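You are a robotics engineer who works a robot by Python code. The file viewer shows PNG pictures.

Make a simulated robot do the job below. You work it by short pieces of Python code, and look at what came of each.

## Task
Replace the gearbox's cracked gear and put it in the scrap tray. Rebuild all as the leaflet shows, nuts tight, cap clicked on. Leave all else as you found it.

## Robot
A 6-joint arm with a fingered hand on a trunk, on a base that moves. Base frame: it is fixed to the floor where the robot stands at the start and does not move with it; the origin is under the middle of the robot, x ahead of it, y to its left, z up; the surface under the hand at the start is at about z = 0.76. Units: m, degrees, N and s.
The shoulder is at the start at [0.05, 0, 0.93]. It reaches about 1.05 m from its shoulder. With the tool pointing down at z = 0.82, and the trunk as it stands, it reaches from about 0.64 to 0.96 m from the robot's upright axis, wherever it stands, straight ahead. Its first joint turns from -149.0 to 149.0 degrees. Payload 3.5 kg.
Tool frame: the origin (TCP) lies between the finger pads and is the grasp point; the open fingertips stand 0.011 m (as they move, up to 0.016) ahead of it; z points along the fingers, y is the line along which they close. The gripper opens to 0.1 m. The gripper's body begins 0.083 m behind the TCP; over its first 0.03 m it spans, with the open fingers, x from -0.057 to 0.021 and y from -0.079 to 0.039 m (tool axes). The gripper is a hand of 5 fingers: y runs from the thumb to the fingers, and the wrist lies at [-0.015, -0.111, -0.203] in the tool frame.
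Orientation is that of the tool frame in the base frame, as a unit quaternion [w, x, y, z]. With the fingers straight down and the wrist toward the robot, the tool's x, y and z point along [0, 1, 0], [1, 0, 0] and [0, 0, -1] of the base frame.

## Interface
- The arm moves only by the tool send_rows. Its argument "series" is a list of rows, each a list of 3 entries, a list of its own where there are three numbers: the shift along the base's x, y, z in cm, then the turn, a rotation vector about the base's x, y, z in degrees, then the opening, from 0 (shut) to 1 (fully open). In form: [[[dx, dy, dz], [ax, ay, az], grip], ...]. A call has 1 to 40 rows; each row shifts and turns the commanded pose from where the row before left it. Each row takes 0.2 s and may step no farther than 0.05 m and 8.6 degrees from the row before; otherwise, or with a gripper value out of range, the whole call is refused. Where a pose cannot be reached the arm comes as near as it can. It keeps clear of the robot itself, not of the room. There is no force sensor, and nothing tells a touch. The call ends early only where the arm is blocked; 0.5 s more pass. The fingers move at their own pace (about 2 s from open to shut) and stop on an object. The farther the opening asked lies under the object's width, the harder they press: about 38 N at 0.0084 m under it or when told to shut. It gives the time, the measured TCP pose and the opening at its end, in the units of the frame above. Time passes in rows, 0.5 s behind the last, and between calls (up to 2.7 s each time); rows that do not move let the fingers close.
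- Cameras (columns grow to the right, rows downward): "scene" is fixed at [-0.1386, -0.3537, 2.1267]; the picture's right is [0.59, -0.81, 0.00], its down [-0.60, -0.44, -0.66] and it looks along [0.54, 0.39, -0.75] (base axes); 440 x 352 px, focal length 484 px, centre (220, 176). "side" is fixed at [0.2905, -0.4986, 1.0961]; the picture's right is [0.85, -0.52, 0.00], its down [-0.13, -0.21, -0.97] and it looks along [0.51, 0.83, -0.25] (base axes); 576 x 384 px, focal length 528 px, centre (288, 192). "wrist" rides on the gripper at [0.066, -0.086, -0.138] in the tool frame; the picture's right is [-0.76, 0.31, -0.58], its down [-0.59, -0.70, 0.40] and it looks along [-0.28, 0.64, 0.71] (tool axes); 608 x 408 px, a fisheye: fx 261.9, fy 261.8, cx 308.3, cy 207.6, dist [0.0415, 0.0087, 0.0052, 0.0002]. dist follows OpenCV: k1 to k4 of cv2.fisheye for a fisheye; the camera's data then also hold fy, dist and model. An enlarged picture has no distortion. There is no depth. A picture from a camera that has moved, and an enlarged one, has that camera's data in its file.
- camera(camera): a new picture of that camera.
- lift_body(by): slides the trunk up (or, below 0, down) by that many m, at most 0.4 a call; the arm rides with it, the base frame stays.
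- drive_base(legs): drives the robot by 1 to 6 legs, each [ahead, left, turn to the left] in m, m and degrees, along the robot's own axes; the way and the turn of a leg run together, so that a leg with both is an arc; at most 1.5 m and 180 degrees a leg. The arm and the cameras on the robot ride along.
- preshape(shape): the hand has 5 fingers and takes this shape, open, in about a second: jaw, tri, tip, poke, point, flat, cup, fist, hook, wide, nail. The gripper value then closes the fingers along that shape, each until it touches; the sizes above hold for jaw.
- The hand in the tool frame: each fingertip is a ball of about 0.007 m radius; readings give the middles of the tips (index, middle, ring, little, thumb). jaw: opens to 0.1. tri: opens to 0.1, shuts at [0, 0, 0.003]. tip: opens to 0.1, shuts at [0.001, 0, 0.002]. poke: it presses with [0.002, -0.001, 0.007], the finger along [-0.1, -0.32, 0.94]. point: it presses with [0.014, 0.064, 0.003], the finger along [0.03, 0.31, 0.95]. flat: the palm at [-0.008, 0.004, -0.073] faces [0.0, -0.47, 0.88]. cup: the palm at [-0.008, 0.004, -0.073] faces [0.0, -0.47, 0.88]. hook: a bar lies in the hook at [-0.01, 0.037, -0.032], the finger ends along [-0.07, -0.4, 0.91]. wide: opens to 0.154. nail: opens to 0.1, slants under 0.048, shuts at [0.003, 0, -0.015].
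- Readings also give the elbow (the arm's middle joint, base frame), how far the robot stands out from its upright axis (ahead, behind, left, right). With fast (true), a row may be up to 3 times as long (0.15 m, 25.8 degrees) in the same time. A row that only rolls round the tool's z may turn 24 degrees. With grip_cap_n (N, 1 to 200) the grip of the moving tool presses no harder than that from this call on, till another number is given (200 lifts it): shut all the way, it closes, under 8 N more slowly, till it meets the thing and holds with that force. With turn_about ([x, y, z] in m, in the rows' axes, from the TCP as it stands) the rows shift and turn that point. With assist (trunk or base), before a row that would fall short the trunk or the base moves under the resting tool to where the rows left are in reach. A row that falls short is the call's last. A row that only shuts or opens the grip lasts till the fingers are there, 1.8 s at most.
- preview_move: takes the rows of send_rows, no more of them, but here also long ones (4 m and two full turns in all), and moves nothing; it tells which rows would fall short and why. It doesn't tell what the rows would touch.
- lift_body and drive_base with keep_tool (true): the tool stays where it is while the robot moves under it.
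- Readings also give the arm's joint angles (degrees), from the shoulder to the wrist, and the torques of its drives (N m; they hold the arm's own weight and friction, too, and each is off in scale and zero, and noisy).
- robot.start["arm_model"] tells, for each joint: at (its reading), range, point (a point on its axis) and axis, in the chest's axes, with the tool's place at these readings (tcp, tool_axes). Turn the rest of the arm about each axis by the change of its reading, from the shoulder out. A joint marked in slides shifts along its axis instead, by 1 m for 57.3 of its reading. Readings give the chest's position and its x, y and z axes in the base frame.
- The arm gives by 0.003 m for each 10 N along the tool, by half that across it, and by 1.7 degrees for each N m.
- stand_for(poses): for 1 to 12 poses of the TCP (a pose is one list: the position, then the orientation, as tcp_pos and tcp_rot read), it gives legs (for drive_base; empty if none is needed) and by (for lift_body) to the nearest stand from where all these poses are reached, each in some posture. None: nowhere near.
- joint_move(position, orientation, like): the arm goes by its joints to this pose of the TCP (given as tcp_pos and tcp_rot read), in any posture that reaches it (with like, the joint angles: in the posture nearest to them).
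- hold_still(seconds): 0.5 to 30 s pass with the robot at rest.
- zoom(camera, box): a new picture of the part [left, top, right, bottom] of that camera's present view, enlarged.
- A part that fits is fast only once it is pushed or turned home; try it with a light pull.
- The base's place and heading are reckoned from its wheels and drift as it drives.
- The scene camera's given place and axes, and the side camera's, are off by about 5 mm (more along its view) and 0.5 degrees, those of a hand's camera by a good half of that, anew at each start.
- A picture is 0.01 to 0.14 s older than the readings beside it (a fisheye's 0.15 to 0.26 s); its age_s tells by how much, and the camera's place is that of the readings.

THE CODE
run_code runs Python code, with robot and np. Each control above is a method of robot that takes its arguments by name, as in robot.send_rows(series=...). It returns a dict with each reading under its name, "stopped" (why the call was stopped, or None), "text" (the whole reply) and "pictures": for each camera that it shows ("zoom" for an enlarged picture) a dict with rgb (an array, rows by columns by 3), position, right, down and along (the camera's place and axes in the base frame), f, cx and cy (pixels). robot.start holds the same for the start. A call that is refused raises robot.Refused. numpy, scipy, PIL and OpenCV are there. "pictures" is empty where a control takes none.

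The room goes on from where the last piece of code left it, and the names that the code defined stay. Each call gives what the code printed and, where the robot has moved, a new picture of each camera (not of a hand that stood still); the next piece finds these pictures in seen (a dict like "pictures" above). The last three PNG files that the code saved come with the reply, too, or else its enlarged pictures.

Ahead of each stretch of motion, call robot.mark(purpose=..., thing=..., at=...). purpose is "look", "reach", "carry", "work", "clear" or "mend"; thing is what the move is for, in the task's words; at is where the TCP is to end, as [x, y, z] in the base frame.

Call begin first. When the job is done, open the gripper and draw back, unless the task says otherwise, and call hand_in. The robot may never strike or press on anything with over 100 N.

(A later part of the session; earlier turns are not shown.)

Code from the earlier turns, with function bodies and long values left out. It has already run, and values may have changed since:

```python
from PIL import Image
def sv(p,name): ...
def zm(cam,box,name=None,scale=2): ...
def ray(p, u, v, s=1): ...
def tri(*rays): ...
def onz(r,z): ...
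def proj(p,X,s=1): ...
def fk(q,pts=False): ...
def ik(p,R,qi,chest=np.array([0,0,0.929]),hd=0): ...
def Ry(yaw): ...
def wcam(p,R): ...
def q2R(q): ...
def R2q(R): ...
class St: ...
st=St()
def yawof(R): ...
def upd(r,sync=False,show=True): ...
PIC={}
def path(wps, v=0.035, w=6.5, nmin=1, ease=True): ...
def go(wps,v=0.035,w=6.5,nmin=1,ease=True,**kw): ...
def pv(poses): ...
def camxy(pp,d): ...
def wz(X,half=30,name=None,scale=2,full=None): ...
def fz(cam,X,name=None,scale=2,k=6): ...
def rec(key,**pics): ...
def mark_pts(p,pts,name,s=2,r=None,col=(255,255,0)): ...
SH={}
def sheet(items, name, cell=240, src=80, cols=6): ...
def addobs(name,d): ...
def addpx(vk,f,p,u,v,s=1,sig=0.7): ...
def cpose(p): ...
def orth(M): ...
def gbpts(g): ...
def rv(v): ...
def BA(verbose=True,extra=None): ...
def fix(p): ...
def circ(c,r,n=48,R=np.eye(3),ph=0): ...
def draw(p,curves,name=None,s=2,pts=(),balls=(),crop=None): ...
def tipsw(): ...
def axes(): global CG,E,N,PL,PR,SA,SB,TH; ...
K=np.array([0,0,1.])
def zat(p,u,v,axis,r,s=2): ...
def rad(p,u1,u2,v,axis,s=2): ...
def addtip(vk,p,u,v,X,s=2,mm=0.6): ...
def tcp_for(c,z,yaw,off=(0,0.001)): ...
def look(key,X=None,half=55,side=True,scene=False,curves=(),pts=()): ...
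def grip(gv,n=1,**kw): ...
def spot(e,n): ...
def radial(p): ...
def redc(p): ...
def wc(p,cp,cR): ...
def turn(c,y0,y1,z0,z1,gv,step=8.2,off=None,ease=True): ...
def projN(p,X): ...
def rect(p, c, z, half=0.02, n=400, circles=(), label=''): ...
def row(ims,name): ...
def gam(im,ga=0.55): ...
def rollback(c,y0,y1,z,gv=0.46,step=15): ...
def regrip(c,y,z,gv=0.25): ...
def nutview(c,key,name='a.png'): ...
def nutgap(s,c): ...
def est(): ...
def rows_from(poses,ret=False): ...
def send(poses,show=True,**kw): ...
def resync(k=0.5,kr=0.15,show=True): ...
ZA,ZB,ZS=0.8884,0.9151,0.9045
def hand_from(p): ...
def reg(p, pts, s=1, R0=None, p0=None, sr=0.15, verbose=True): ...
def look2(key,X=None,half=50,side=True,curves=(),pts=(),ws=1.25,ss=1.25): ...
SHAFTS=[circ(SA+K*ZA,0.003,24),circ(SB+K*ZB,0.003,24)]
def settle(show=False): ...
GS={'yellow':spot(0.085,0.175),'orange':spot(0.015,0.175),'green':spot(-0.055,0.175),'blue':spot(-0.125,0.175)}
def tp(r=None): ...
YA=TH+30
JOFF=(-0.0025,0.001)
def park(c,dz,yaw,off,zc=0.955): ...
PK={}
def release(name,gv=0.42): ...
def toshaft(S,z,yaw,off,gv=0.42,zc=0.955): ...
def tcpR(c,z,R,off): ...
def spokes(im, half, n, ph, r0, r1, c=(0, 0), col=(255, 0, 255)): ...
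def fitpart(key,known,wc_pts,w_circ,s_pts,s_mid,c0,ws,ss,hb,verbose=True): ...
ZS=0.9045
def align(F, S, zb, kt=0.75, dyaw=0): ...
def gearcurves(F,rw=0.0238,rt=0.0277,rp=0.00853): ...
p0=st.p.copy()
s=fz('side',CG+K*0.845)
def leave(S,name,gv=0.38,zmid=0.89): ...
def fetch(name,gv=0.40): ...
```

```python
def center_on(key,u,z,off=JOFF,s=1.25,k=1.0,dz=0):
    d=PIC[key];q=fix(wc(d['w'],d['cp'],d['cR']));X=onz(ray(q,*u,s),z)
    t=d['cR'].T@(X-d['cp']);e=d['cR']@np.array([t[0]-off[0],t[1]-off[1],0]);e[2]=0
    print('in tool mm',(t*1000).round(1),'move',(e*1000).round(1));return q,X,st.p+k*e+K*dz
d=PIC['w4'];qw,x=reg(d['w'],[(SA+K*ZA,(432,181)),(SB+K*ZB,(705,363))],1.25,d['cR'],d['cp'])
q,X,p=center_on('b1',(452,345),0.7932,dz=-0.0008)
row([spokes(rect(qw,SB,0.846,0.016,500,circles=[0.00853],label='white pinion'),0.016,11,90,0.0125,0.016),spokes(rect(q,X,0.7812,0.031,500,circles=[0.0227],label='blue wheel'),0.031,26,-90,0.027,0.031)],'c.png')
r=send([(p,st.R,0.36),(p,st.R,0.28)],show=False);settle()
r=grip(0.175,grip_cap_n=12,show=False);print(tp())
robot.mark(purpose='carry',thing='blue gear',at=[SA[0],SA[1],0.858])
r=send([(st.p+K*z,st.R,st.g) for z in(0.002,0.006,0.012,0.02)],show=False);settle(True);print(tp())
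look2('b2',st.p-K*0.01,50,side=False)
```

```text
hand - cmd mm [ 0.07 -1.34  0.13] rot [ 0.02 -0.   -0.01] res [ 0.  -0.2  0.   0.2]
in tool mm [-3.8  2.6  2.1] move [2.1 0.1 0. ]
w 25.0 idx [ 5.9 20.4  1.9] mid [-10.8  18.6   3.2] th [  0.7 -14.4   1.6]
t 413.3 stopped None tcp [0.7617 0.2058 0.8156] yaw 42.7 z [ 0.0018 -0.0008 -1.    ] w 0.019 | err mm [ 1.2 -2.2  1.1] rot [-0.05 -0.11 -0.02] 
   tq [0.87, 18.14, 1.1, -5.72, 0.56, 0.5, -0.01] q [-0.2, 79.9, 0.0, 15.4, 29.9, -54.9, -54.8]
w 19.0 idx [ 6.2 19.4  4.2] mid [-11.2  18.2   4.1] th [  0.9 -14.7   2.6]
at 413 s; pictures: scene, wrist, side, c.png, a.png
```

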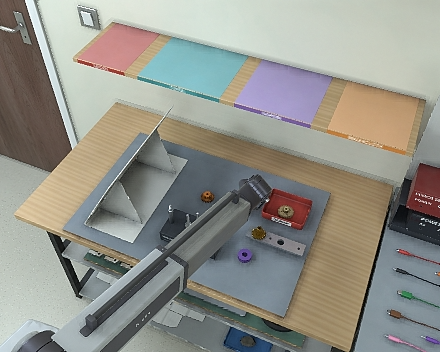

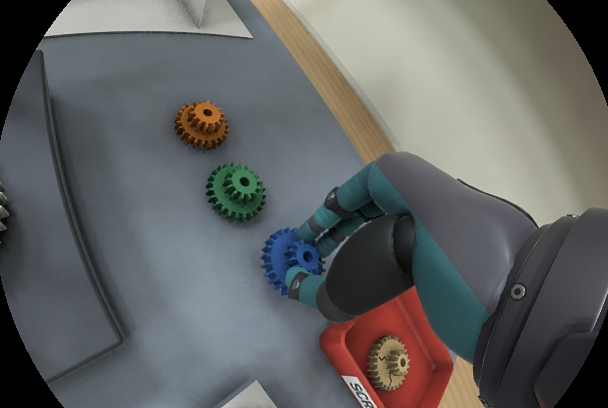

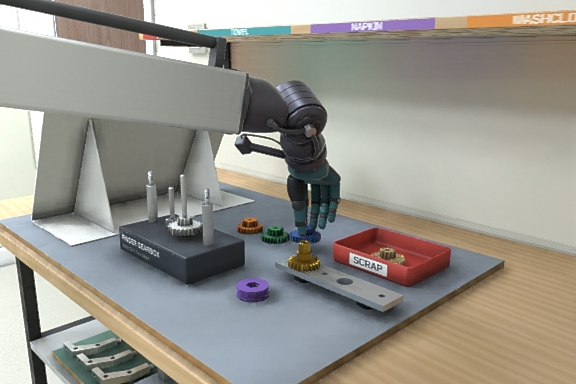

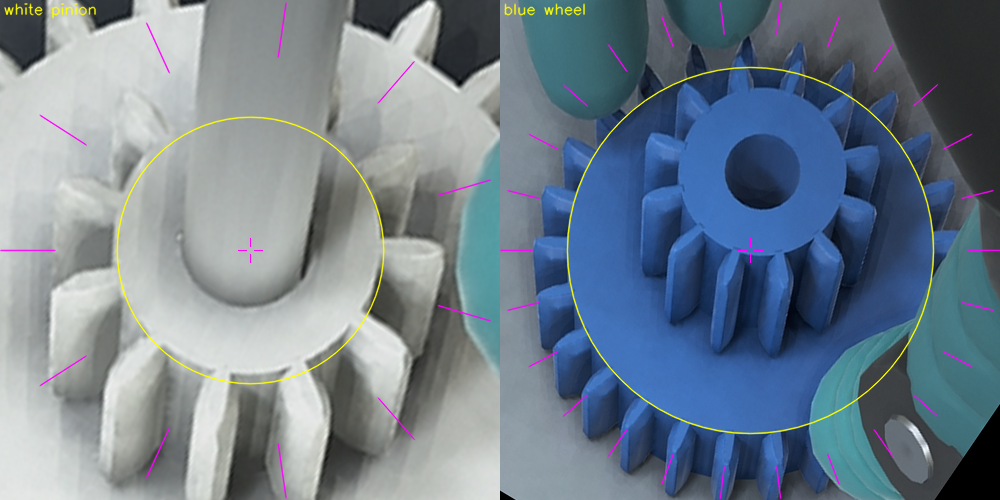

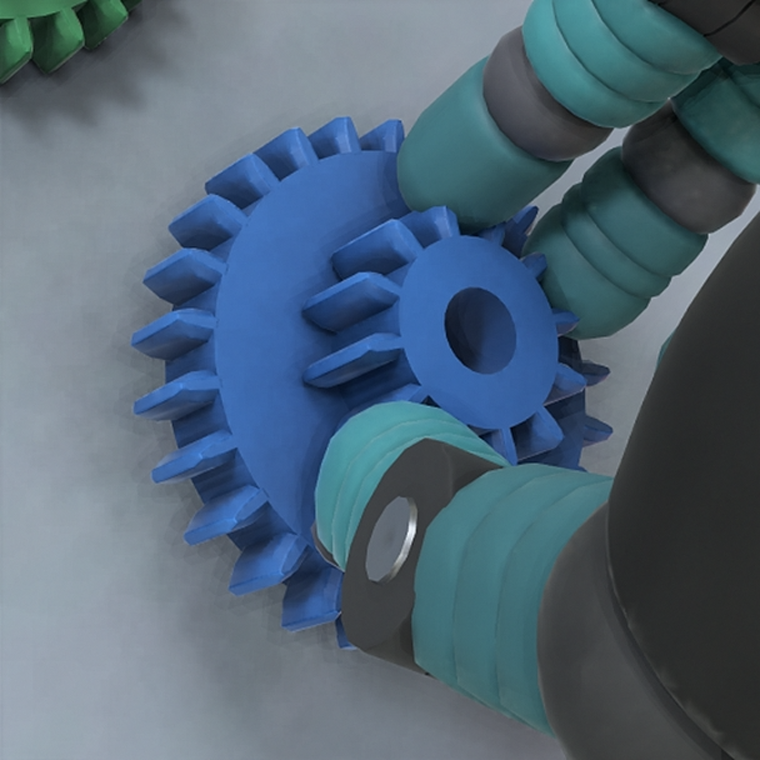

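```python
def bring(S,ztop,yaw,dz=0.023,off=JOFF,gap=0.005,zc=0.955):
    p,R=tcp_for(S,ztop+gap+dz,yaw,off);a=st.p.copy();d=p-a;d[2]=0;gv=st.g
    w0=a+d*0.02;w0[2]=0.87;w1=a+d*0.35;w1[2]=zc-0.01;w2=a+d*0.85;w2[2]=zc
    wp=[(w0,st.R,gv),(w1,R,gv),(w2,R,gv),(p+K*min(0.02,zc-p[2]-0.004),R,gv),(p,R,gv)]
    r=send(path(wp,v=0.032),show=False);settle();settle(True);print(tp())
bring(SA,ZA,38.8,off=(-0.0025,0.002),zc=0.952)
look2('b3',SA+K*0.885+E*0.004,68,curves=SHAFTS,ss=2,ws=1.6)
```

```text
t 417.6 stopped None tcp [0.5604 0.2924 0.917 ] yaw 39.1 z [-0.0009 -0.0018 -1.    ] w 0.0193 | err mm [ 1.6 -1.3  0.6] rot [-0.11  0.05  0.27] 
   tq [1.03, 13.29, 1.12, -3.04, 0.42, 0.81, -0.02] q [-9.9, 86.8, 0.0, 3.4, 20.8, -55.4, -36.3]
w 19.3 idx [ 6.2 19.3  3.3] mid [-12.2  16.6   3.9] th [  0.7 -14.9   2.9]
at 418 s; pictures: scene, wrist, side, a.png, b.png
```

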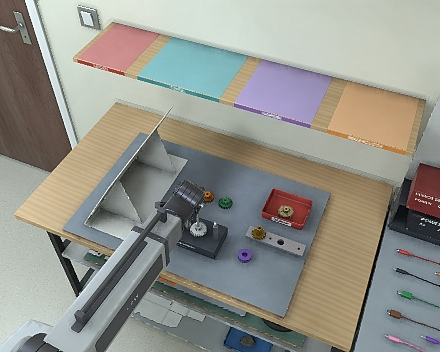

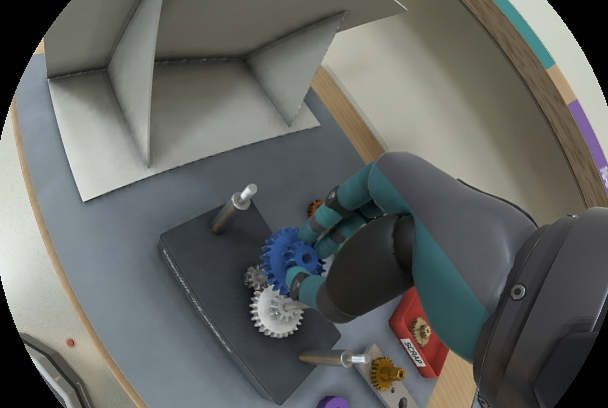

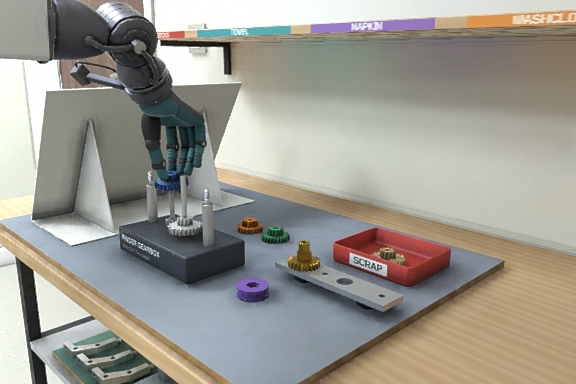

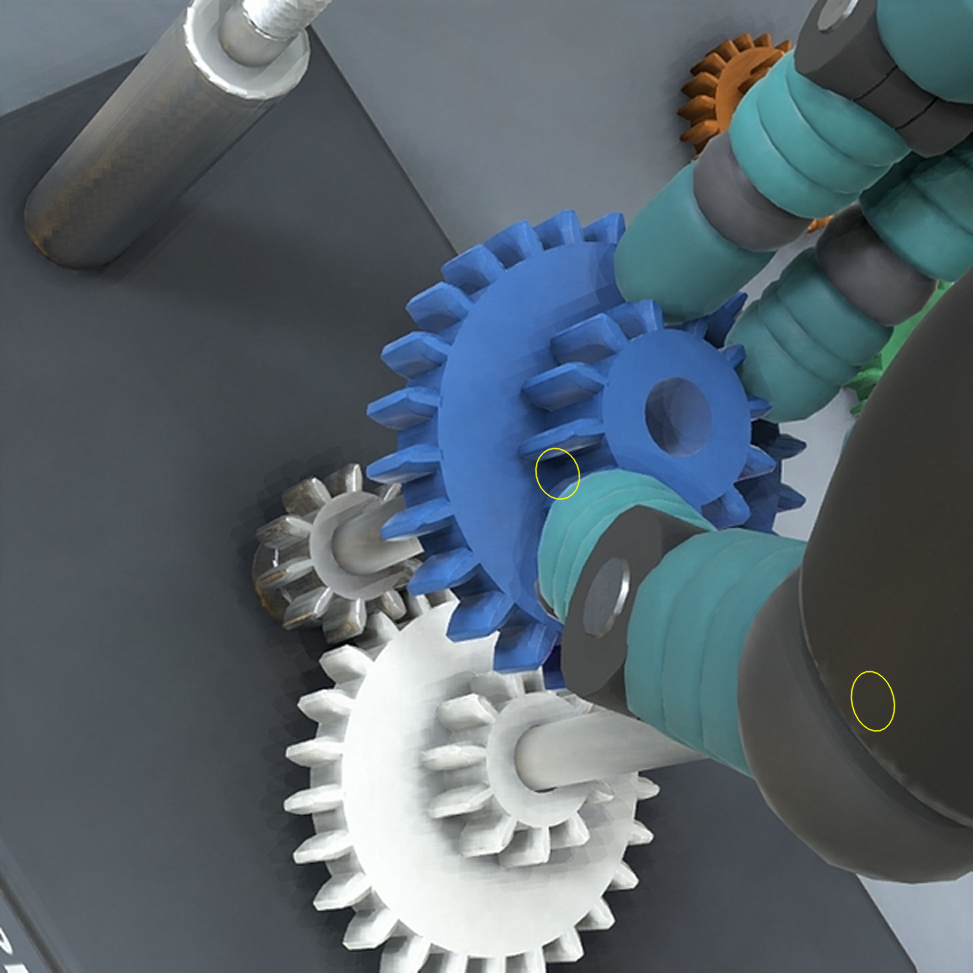

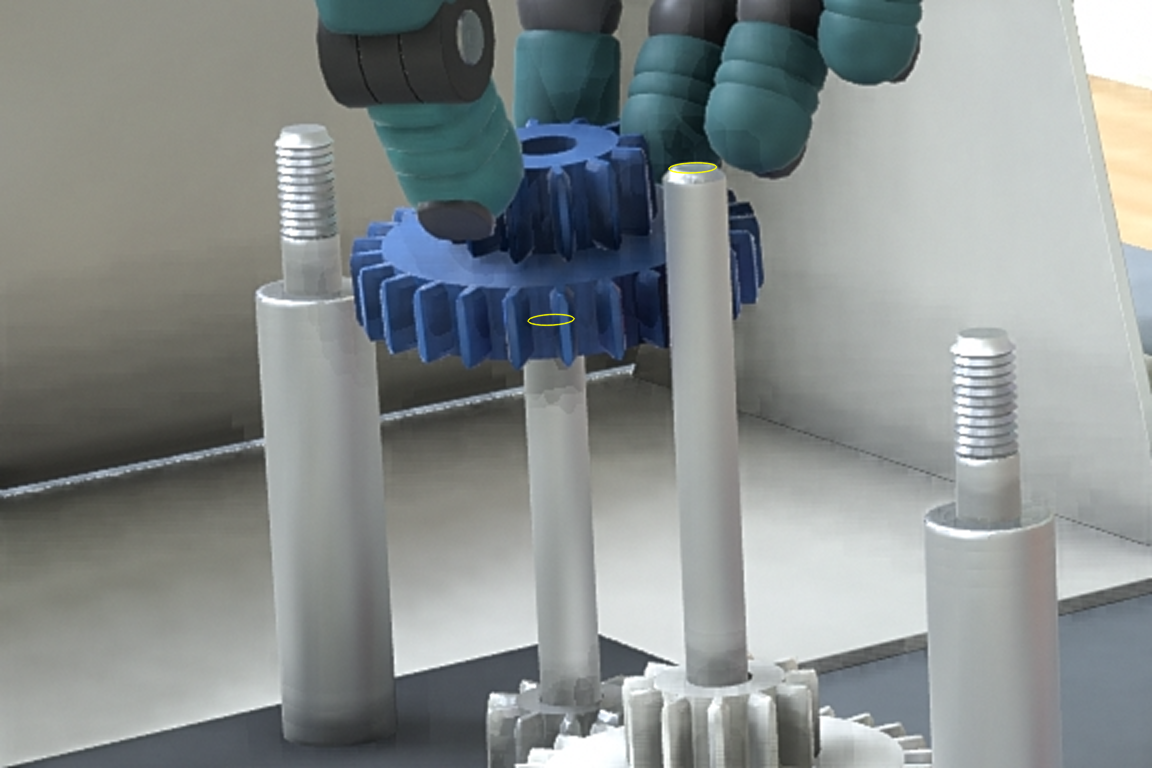

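```python
def studs(key,name='c.png',extra=()):
    d=PIC[key];fw=wc(d['full'],d['cp'],d['cR']);it=[]
    for n,X in [('L',PL+K*ZS),('R',PR+K*ZS)]+list(extra):
        z=wz(X,22,full=fw);it.append((key,n,fix(wc(z,d['cp'],d['cR'])),X,150))
    sheet(it,name,cell=300,cols=len(it));d['sheet']=(SH[name],[i[3] for i in it])
def fromsheet(key,dd,ws):
    d=PIC[key];q=fix(wc(d['w'],d['cp'],d['cR']));out=[]
    for i,(x_,y_) in dd.items():
        vk,f,p,c,k,cx,cy=d['sheet'][0][i];o,dr=ray(p,c[0]+(x_-cx)/k,c[1]+(y_-cy)/k);out.append((d['sheet'][1][i],tuple(proj(q,o+dr*0.2,ws))))
    return out
studs('b3')
```

```text
at 418 s; pictures: c.png
```

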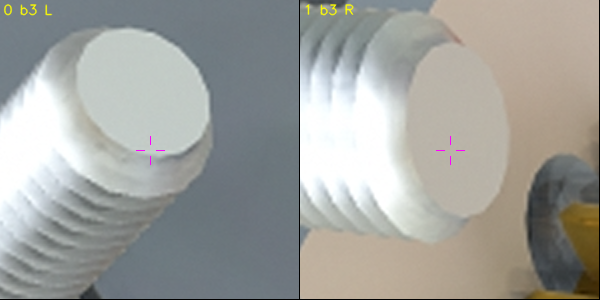

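```python
kn=fromsheet('b3',{0:(144,92),1:(457,129)},1.6)+[(SA+K*0.8355,(361,546)),(SB+K*0.846,(544,761))]
F=fitpart('b3',kn,[(0,(678,417))],[(0,0.0095,[(603,402),(665,329),(751,430)]),(0.012,0.0225,[(438,420),(445,360),(475,300),(530,260),(590,241),(448,500),(480,565)])],
  [(0,(549,146))],[(0.017,557.5,280)],SA+K*0.915,1.6,2,0.022)
print('bottom - shaft',(F['bot']-SA-K*ZA)*1000)
draw(PIC['b3']['s'],gearcurves(F,0.0225,0.0268,0.0095),'b.png',s=2,crop=(250,60,900,420))
row([spokes(rect(F['q'],F['top']-F['a']*0.012,F['top'][2]-0.012,0.031,500,circles=[0.0225]),0.031,25,-89.4,0.0245,0.031)],'a.png')
```

```text
hand-cmd [ 0.95 -1.7  -2.05] [0.04 0.43 0.15] | top [0.5623 0.2915 0.9122] bottom [0.5633 0.2928 0.8903] tilt deg [-2.75 -3.35] sd [0.14 0.24 0.16] [0.66 0.73] 
res [-0.8  0.6  0.6  0.3  0.   0.9 -2.5 -1.3  0.3 -0.2 -0.3  0.1  0.3 -0.3
  1.1  1.2 -1.6  0.7  0.7  0.6 -1.3  0.9 -0.1]
bottom - shaft [ 1.3792 -0.176   1.8834]
at 418 s; pictures: b.png, a.png
```

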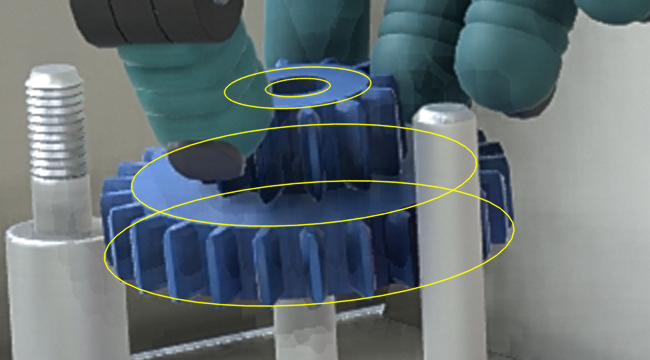

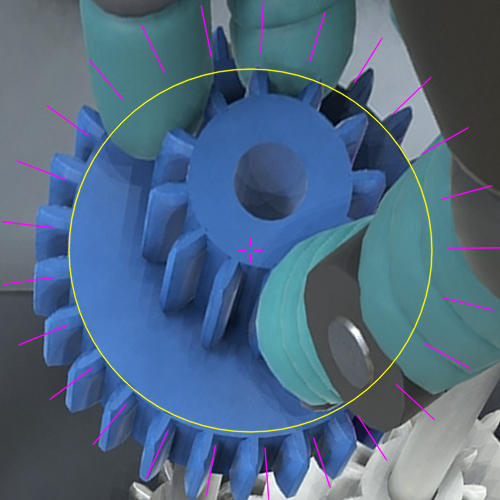

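```python
p,R=align(F,SA,ZA+0.0015,0.7,4.0)
r=send(path([(p,R,st.g)],nmin=3)+[(p,R,st.g)]+[(p-K*z,R,st.g) for z in(0.002,0.004,0.006,0.008)],show=False);settle(True);print(tp())
look2('b4',SA+K*0.885+E*0.004,60,curves=SHAFTS,ss=1.5,ws=1.25)
```

```text
t 420.1 stopped None tcp [0.5576 0.2937 0.9104] yaw 42.7 z [-0.0279 -0.0489 -0.9984] w 0.0179 | err mm [-0.6 -1.   2.3] rot [-0.34 -0.15 -0.08] 
   tq [1.86, 12.07, 1.11, -3.93, 0.2, 0.29, -0.02] q [-10.4, 86.8, 0.0, 4.1, 19.9, -58.4, -38.9]
w 17.9 idx [ 5.8 15.8  4.6] mid [-11.1  16.2   3.7] th [  0.4 -17.    2.6]
at 420 s; pictures: scene, wrist, side, a.png, b.png
```

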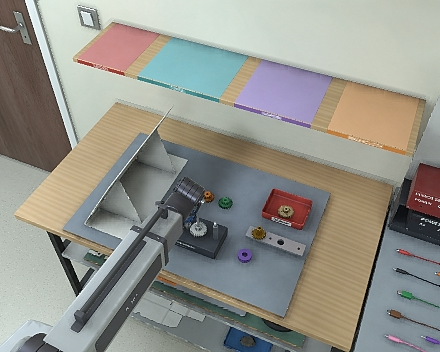

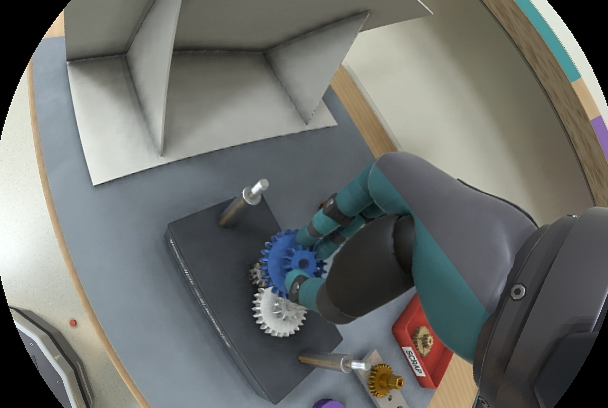

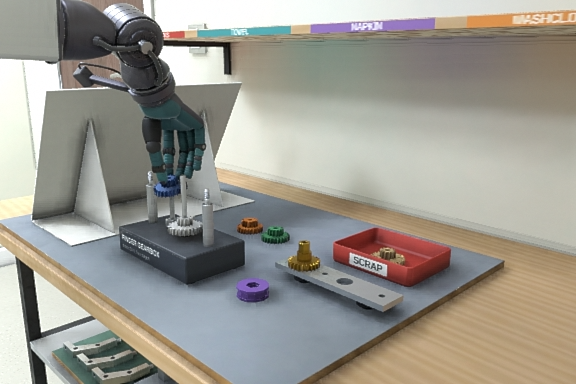

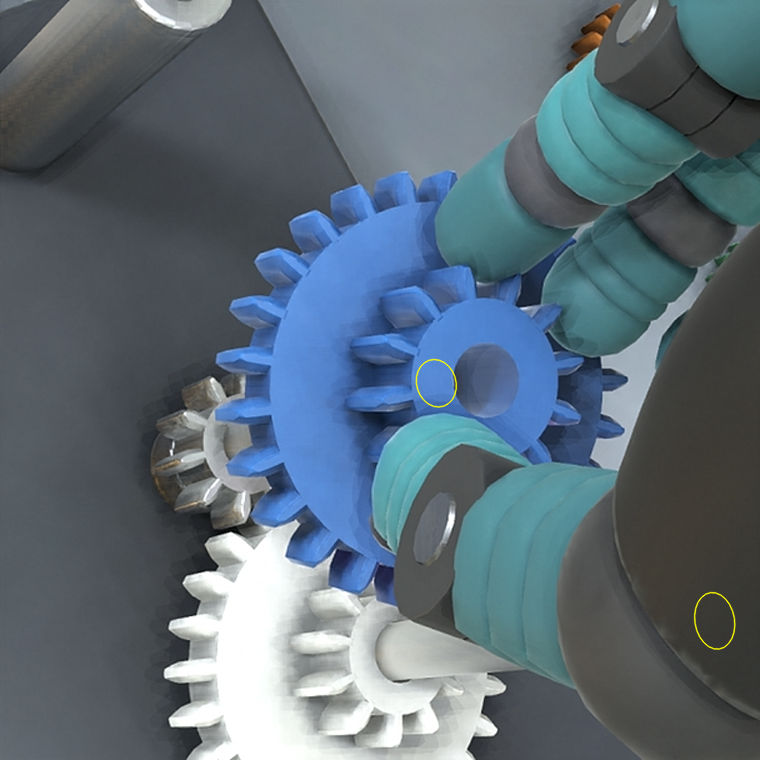

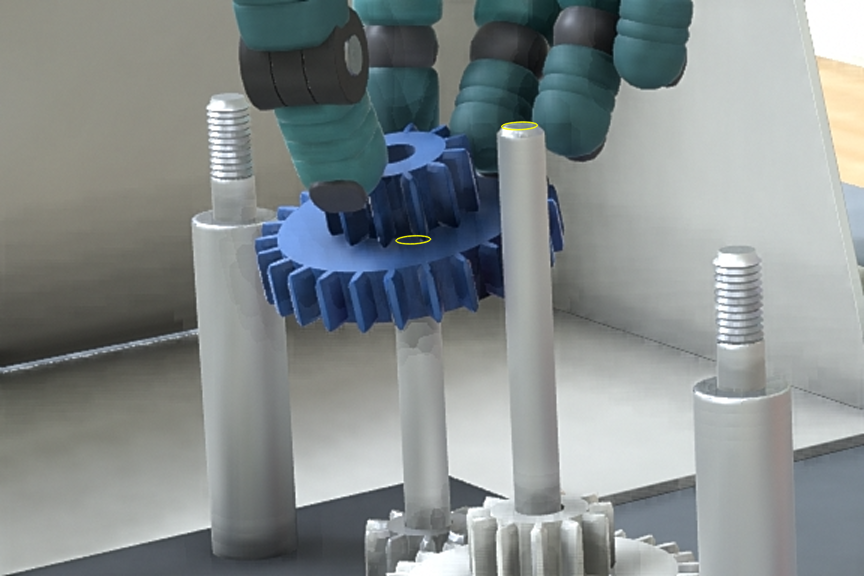

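```python
look2('b5',SA+K*0.885+E*0.004,60,curves=SHAFTS,ss=2,ws=1.25);studs('b5');print(tp())
d=PIC['b5'];print(np.abs(d['w']['rgb'].astype(int)-PIC['b4']['w']['rgb']).mean())
F=fitpart('b4',[(SB+K*0.846,(402,657))],[(0,(486,381))],[(0,0.0095,[(412,372),(478,298),(558,390)]),(0.012,0.0225,[(271,385),(285,305),(325,245),(385,209),(430,201),(283,465),(325,528),(380,562)])],
  [(0,(393,153))],[(0.017,410.5,235)],SA+K*0.906,1.25,1.5,0.022)
print('bottom - shaft',(F['bot']-SA-K*ZA)*1000)
draw(d['s'],gearcurves(F,0.0225,0.0268,0.0095)+SHAFTS,'b.png',s=2,crop=(250,60,900,520))
```

```text
w 17.9 idx [ 5.8 15.8  4.6] mid [-11.1  16.2   3.7] th [  0.4 -17.    2.6]
16.29063960786011
hand-cmd [ 1.    0.   -0.21] [ 0.19  0.42 -0.22] | top [0.5585 0.2913 0.9048] bottom [0.5625 0.2941 0.8834] tilt deg [-10.38  -7.19] sd [0.19 0.35 0.18] [0.71 0.81] 
res [-1.6  0.2  0.5 -0.7  0.1  0.1  0.2 -1.2  0.7  1.2  0.1 -0.5  0.6  0.4
 -0.5 -0.6  0.7 -0.4]
bottom - shaft [ 0.5417  1.0533 -5.0257]
at 420 s; pictures: a.png, c.png, b.png
```

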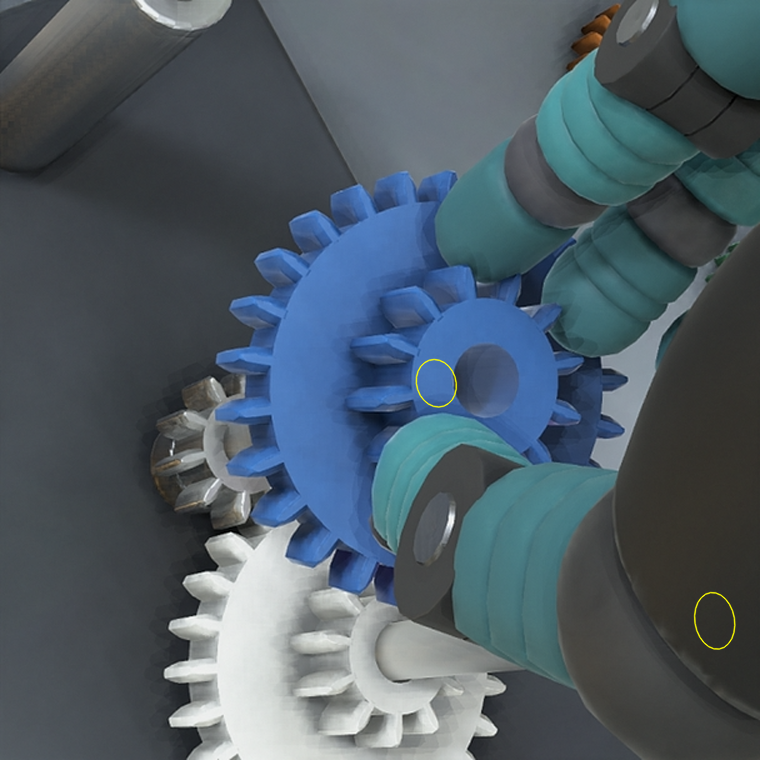

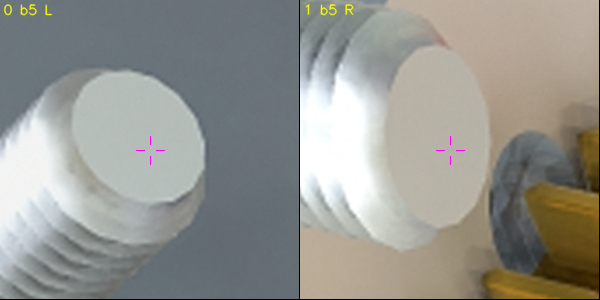

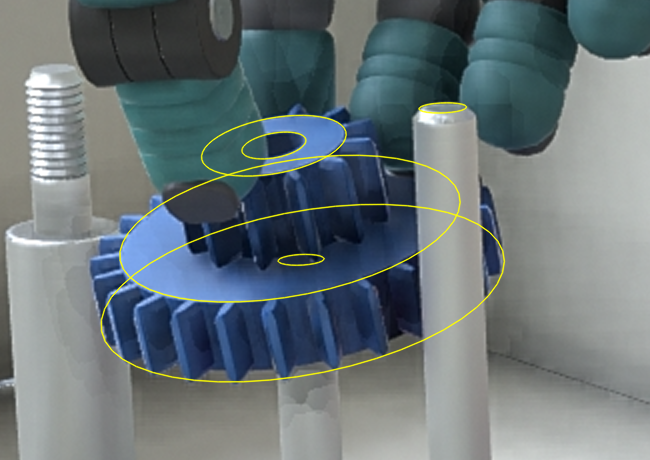

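```python
import inspect
look2('m0',np.array([SA[0],SA[1],0.893]),half=45,curves=[circ([SA[0],SA[1],ZA],0.004),circ([SB[0],SB[1],ZB],0.004)],ws=1.5,ss=1.5)
print(PIC['m0']['w']['rgb'].shape,PIC['m0']['s']['rgb'].shape)
print(tp()); print(F['top'],F['a'],F['hp'])
Image.fromarray(robot.camera(camera='side')['pictures']['side']['rgb']).resize((1152,768),Image.BICUBIC).save('c.png')
```

```text
(608, 608, 3) (384, 576, 3)
w 17.9 idx [ 5.8 15.8  4.6] mid [-11.1  16.2   3.7] th [  0.4 -17.    2.6]
[0.5585 0.2913 0.9048] [-0.1812 -0.1255  0.9754] [0.5592 0.2947 0.9079]
at 420 s; pictures: a.png, b.png, c.png
```

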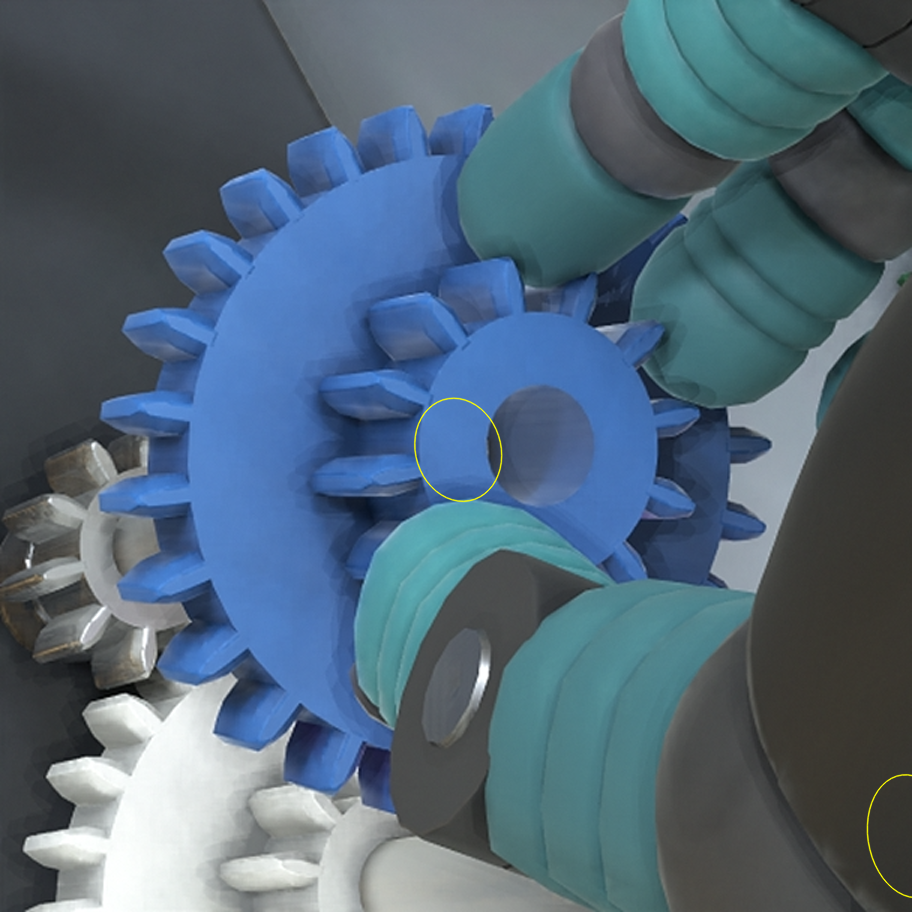

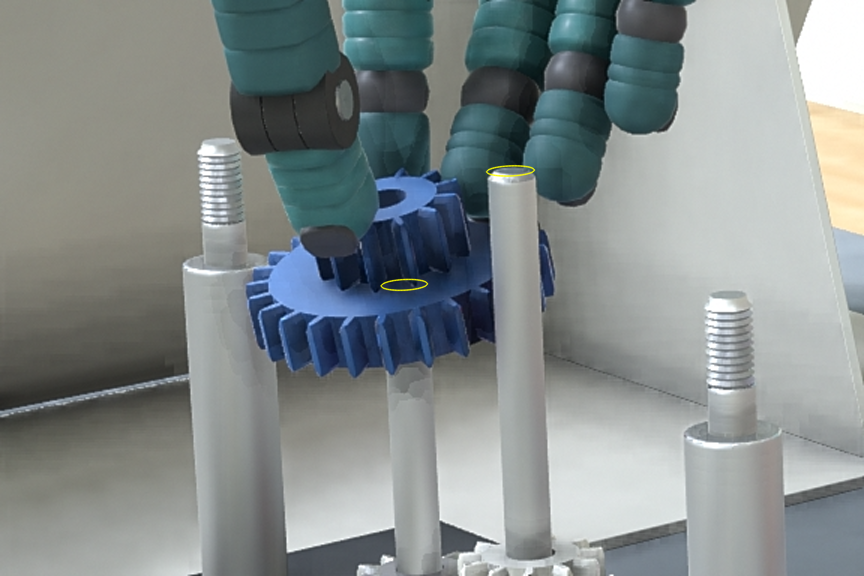

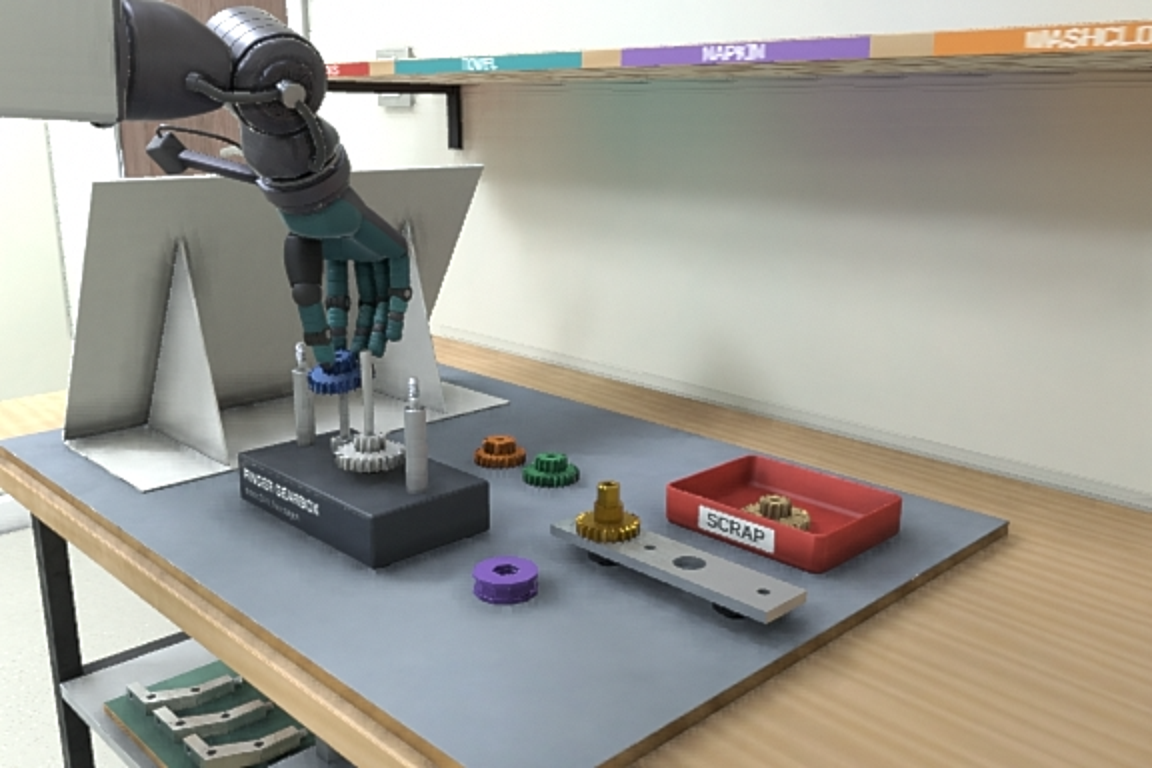

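```python
P0=np.array([SA[0],SA[1],0.8865])
ax=np.cross(F['a'],K);ax/=np.linalg.norm(ax);print(ax)
def about(P0,axv,dz=0):
    Q=rv(axv);hp=st.p+F['dp'];return P0+Q@(hp-P0)-F['dp']+K*dz,Q@st.R
p1,R1=about(P0,ax*np.radians(10.5),-0.001)
ps=path([(p1,R1,st.g)],w=2.7,v=0.01)
print(p1,R1[:,2],len(ps))
ps2=ps+[(p1-K*0.025,R1,st.g),(p1-K*0.05,R1,st.g)]
print(robot.preview_move(series=rows_from(ps2))['text'])
robot.mark(purpose='mend',thing='blue gear',at=list(p1))
r=send(ps,show=False);settle(True);print(tp())
look2('m1',np.array([SA[0],SA[1],0.893]),half=45,curves=[circ([SA[0],SA[1],ZA],0.004),circ([SB[0],SB[1],ZB],0.004)],ws=1.5,ss=1.5)
```

```text
[-0.5694  0.8221  0.    ]
[0.5615 0.2969 0.907 ] [-0.1795 -0.1462 -0.9728] 6
every row is in reach
fingertips at the last pose, as now bent (base frame): [[0.569, 0.31, 0.851], [0.58, 0.297, 0.85], [0.592, 0.286, 0.854], [0.605, 0.278, 0.865], [0.549, 0.284, 0.859]]
t 422.2 stopped None tcp [0.5621 0.2967 0.9096] yaw 42.8 z [-0.1759 -0.1443 -0.9738] w 0.0174 | err mm [ 0.7 -0.2  2.6] rot [ 0.09 -0.23 -0.13] 
   tq [1.67, 13.04, 1.33, -3.39, 0.14, 0.2, 0.01] q [-12.0, 88.3, 0.0, 6.3, 13.7, -68.4, -33.5]
w 17.4 idx [ 5.9 15.   4.2] mid [-12.6  16.9   4.6] th [ -0.5 -16.7   3.4]
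at 422 s; pictures: scene, wrist, side, a.png, b.png
```

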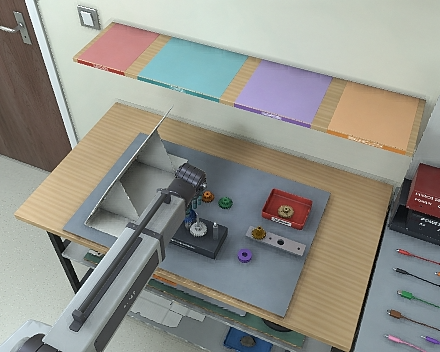

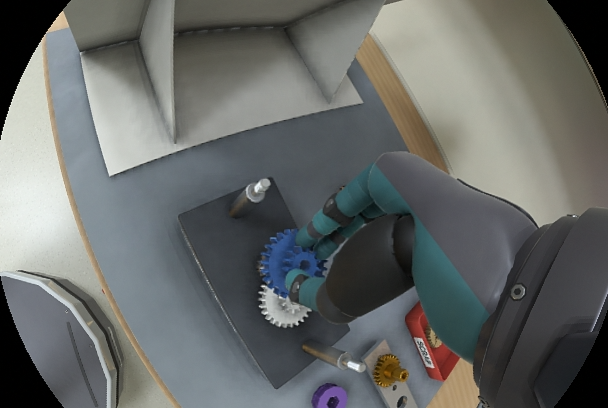

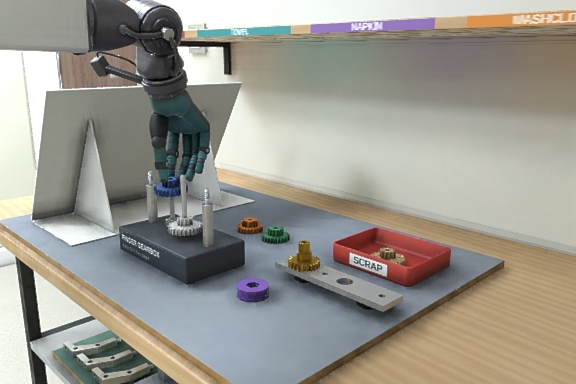

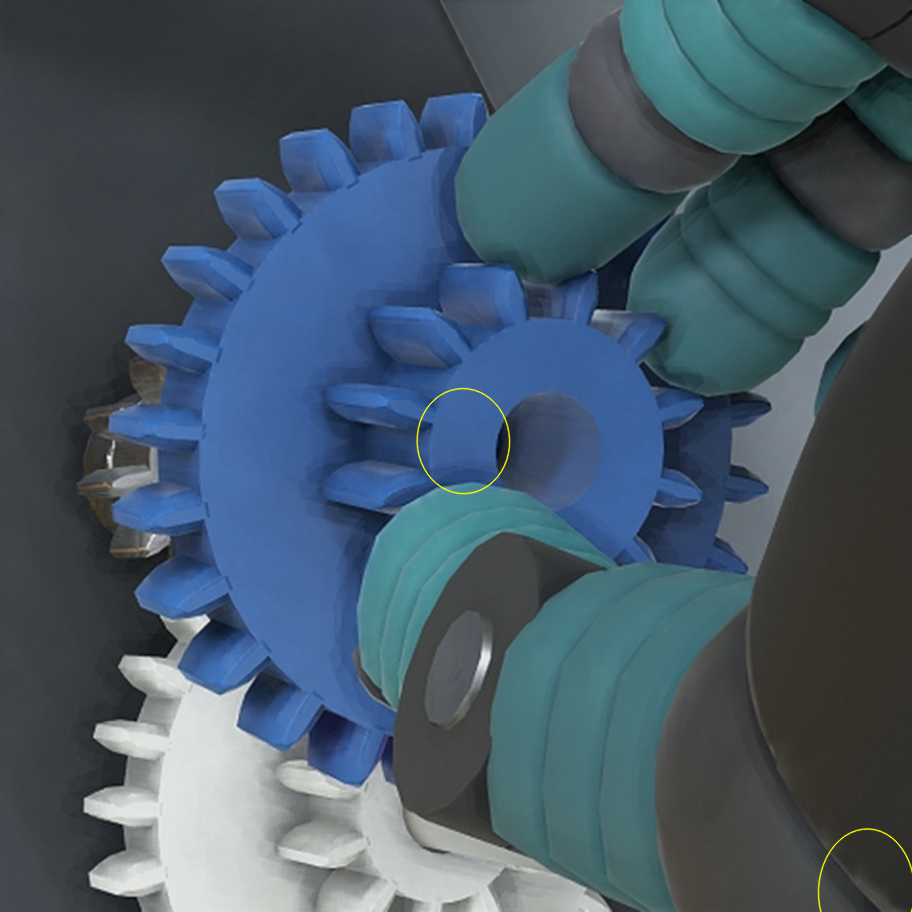

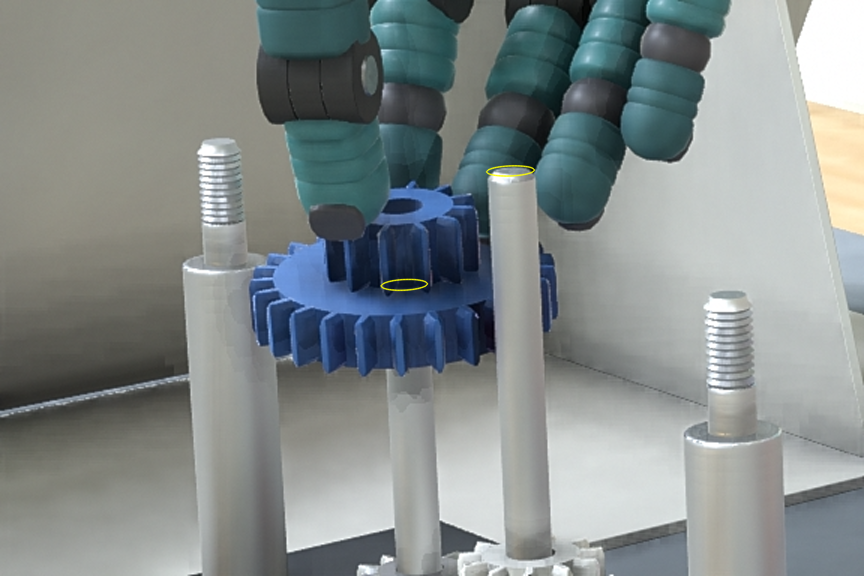

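```python
print(SHAFTS if len(str(SHAFTS))<400 else 'long')
studs('m1')
```

```text
long
at 422 s; pictures: c.png
```

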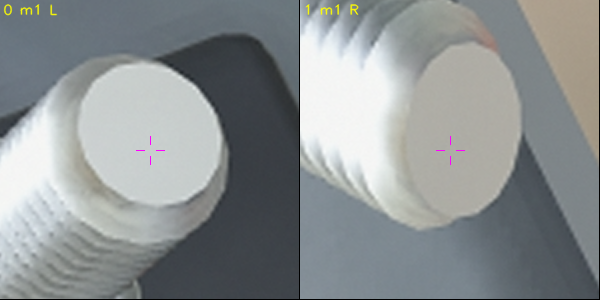

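```python
kn=fromsheet('m1',{0:(150,134),1:(464,130)},1.5)
F=fitpart('m1',kn,[(0,(549,451))],[(0.012,0.0225,[(203,430),(225,305),(275,235),(340,187),(410,160),(215,535),(240,615),(290,690),(733,425),(728,505)])],[(0,(400,206))],[],np.array([SA[0],SA[1],0.903]),1.5,1.5,0.022)
print(F['top']-[SA[0],SA[1],0])
cv=gearcurves(F,0.0225,0.027,0.0095)
draw(F['q'],cv,'a.png',s=1.5);draw(PIC['m1']['s'],cv,'b.png',s=1.5)
```

```text
hand-cmd [-0.06 -0.66 -0.48] [ 0.08  0.01 -0.19] | top [0.5611 0.2912 0.9031] bottom [0.5621 0.2928 0.8812] tilt deg [-2.59 -3.97] sd [0.12 0.18 0.16] [0.56 0.91] 
res [-1.  -0.4 -0.6  0.4  0.6 -1.1 -1.2  3.5  2.6  0.5 -0.9 -2.7 -0.5  2.1
  0.3  0.5 -1.9  0.7]
[-0.0009 -0.0018  0.9031]
at 422 s; pictures: a.png, b.png
```

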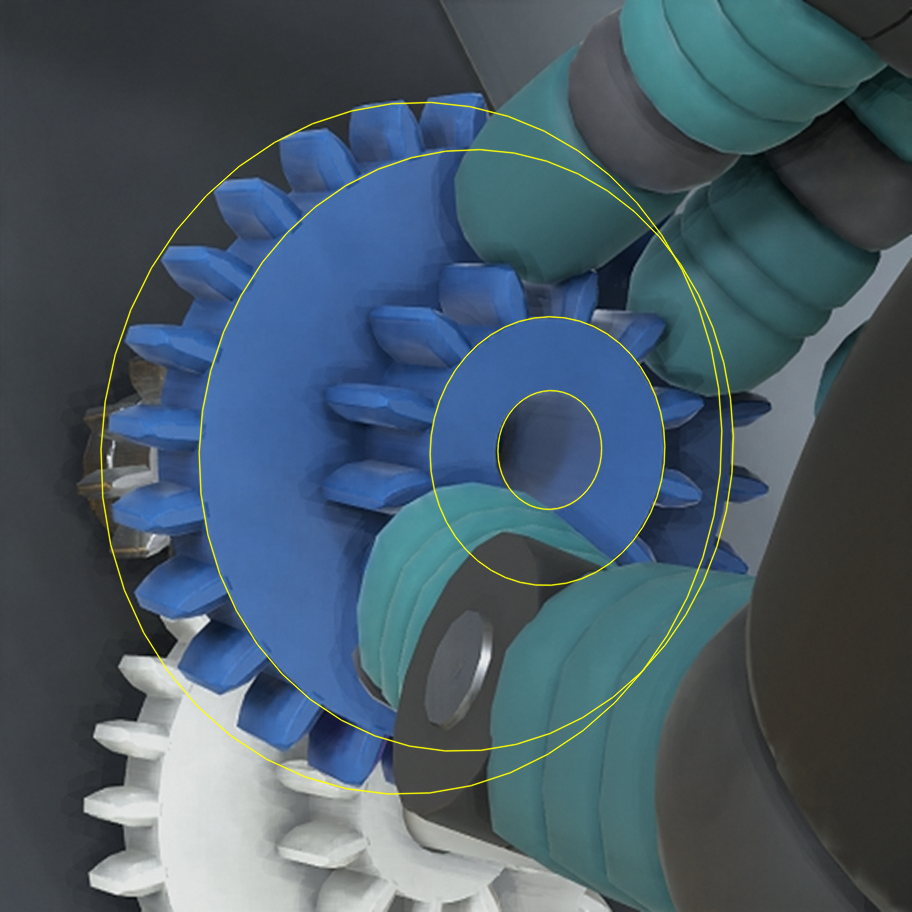

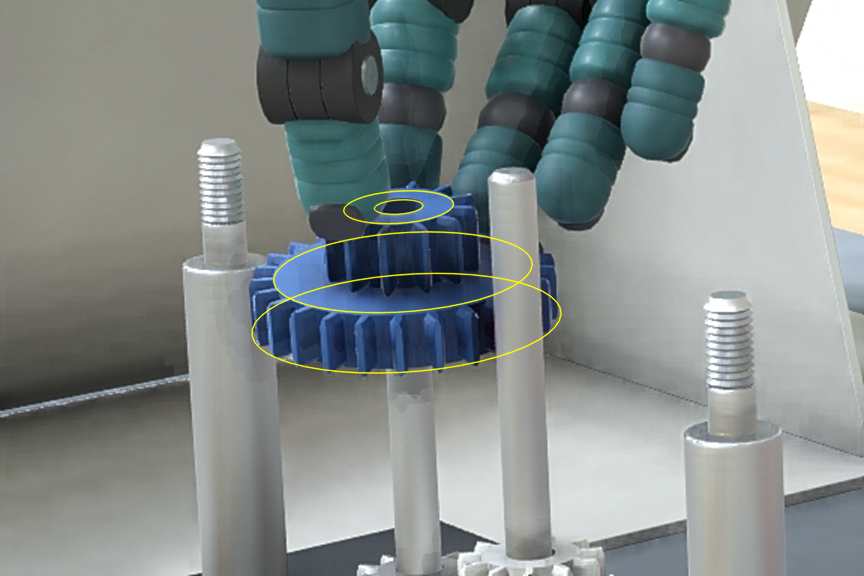

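```python
def angs(F,h,us,ws,n):
    a=F['a'];c=F['top']-a*h;Q=rv(np.cross(a,K));out=[]
    for u in us:
        o,dd=ray(F['q'],*u,ws);t=((c-o)@a)/(dd@a);v=Q@(o+t*dd-c);out.append((np.degrees(np.arctan2(v@E,v@N)),np.linalg.norm(v)*1000))
    out=np.array(out);p=360/n
    ph=np.angle(np.exp(1j*np.radians(out[:,0]+90)*n).mean())/n
    print(out.round(1).tolist(),'tooth nearest -90: %.1f'%(np.degrees(ph)-90));return np.degrees(ph)-90
angs(F,0.012,[(202,425),(214,347),(247,272),(203,510),(228,587),(735,408),(730,487)],1.5,25)
im=rect(F['q'],SB,0.846,half=0.02) if 'half' in inspect.signature(rect).parameters else None
Image.fromarray(spokes(im,0.02,11,88.5+180/11,0.008,0.014)).save('a.png')
```

```text
[[147.3, 22.4], [133.0, 22.7], [118.0, 23.0], [162.8, 22.5], [177.8, 22.3], [-22.3, 22.9], [-38.1, 22.5]] tooth nearest -90: -96.5
at 422 s; pictures: a.png
```

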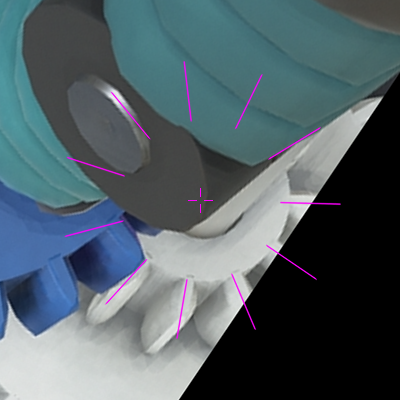

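```python
ax=np.cross(F['a'],K);print(np.degrees(np.linalg.norm(ax)))
Q=rv(ax*0.6)
top1=np.array([SA[0]+0.0002,SA[1]+0.0003,F['top'][2]])
hp=top1+Q@(F['hp']-F['top']);p1=st.p+(hp-F['hp']);R1=Q@st.R
print((p1-st.p)*1000)
robot.mark(purpose='mend',thing='blue gear',at=list(p1-K*0.008))
ps=path([(p1,R1,st.g)],w=1.5,v=0.002,ease=False)+[(p1-K*z,R1,st.g) for z in(0.002,0.005,0.008)]
r=send(ps,show=False);settle(True);print(tp())
look2('m2',np.array([SA[0],SA[1],0.885]),half=45,curves=[circ([SA[0],SA[1],ZA],0.004),circ([SB[0],SB[1],ZB],0.004)],ws=1.5,ss=1.5);studs('m2')
```

```text
4.7403933008531896
[ 1.1499  2.2148 -0.2207]
t 424.1 stopped None tcp [0.5617 0.2994 0.9009] yaw 42.7 z [-0.2033 -0.1878 -0.961 ] w 0.0183 | err mm [-0.8  0.3  2.1] rot [-0.09 -0.16 -0.05] 
   tq [1.67, 14.29, 1.3, -3.18, 0.14, 0.25, -0.01] q [-13.0, 87.8, 0.0, 6.8, 11.0, -69.8, -32.0]
w 18.3 idx [ 5.1 16.1  3.4] mid [-11.3  16.8   4.2] th [ -0.5 -16.7   3.4]
at 424 s; pictures: scene, wrist, side, a.png, b.png, c.png
```

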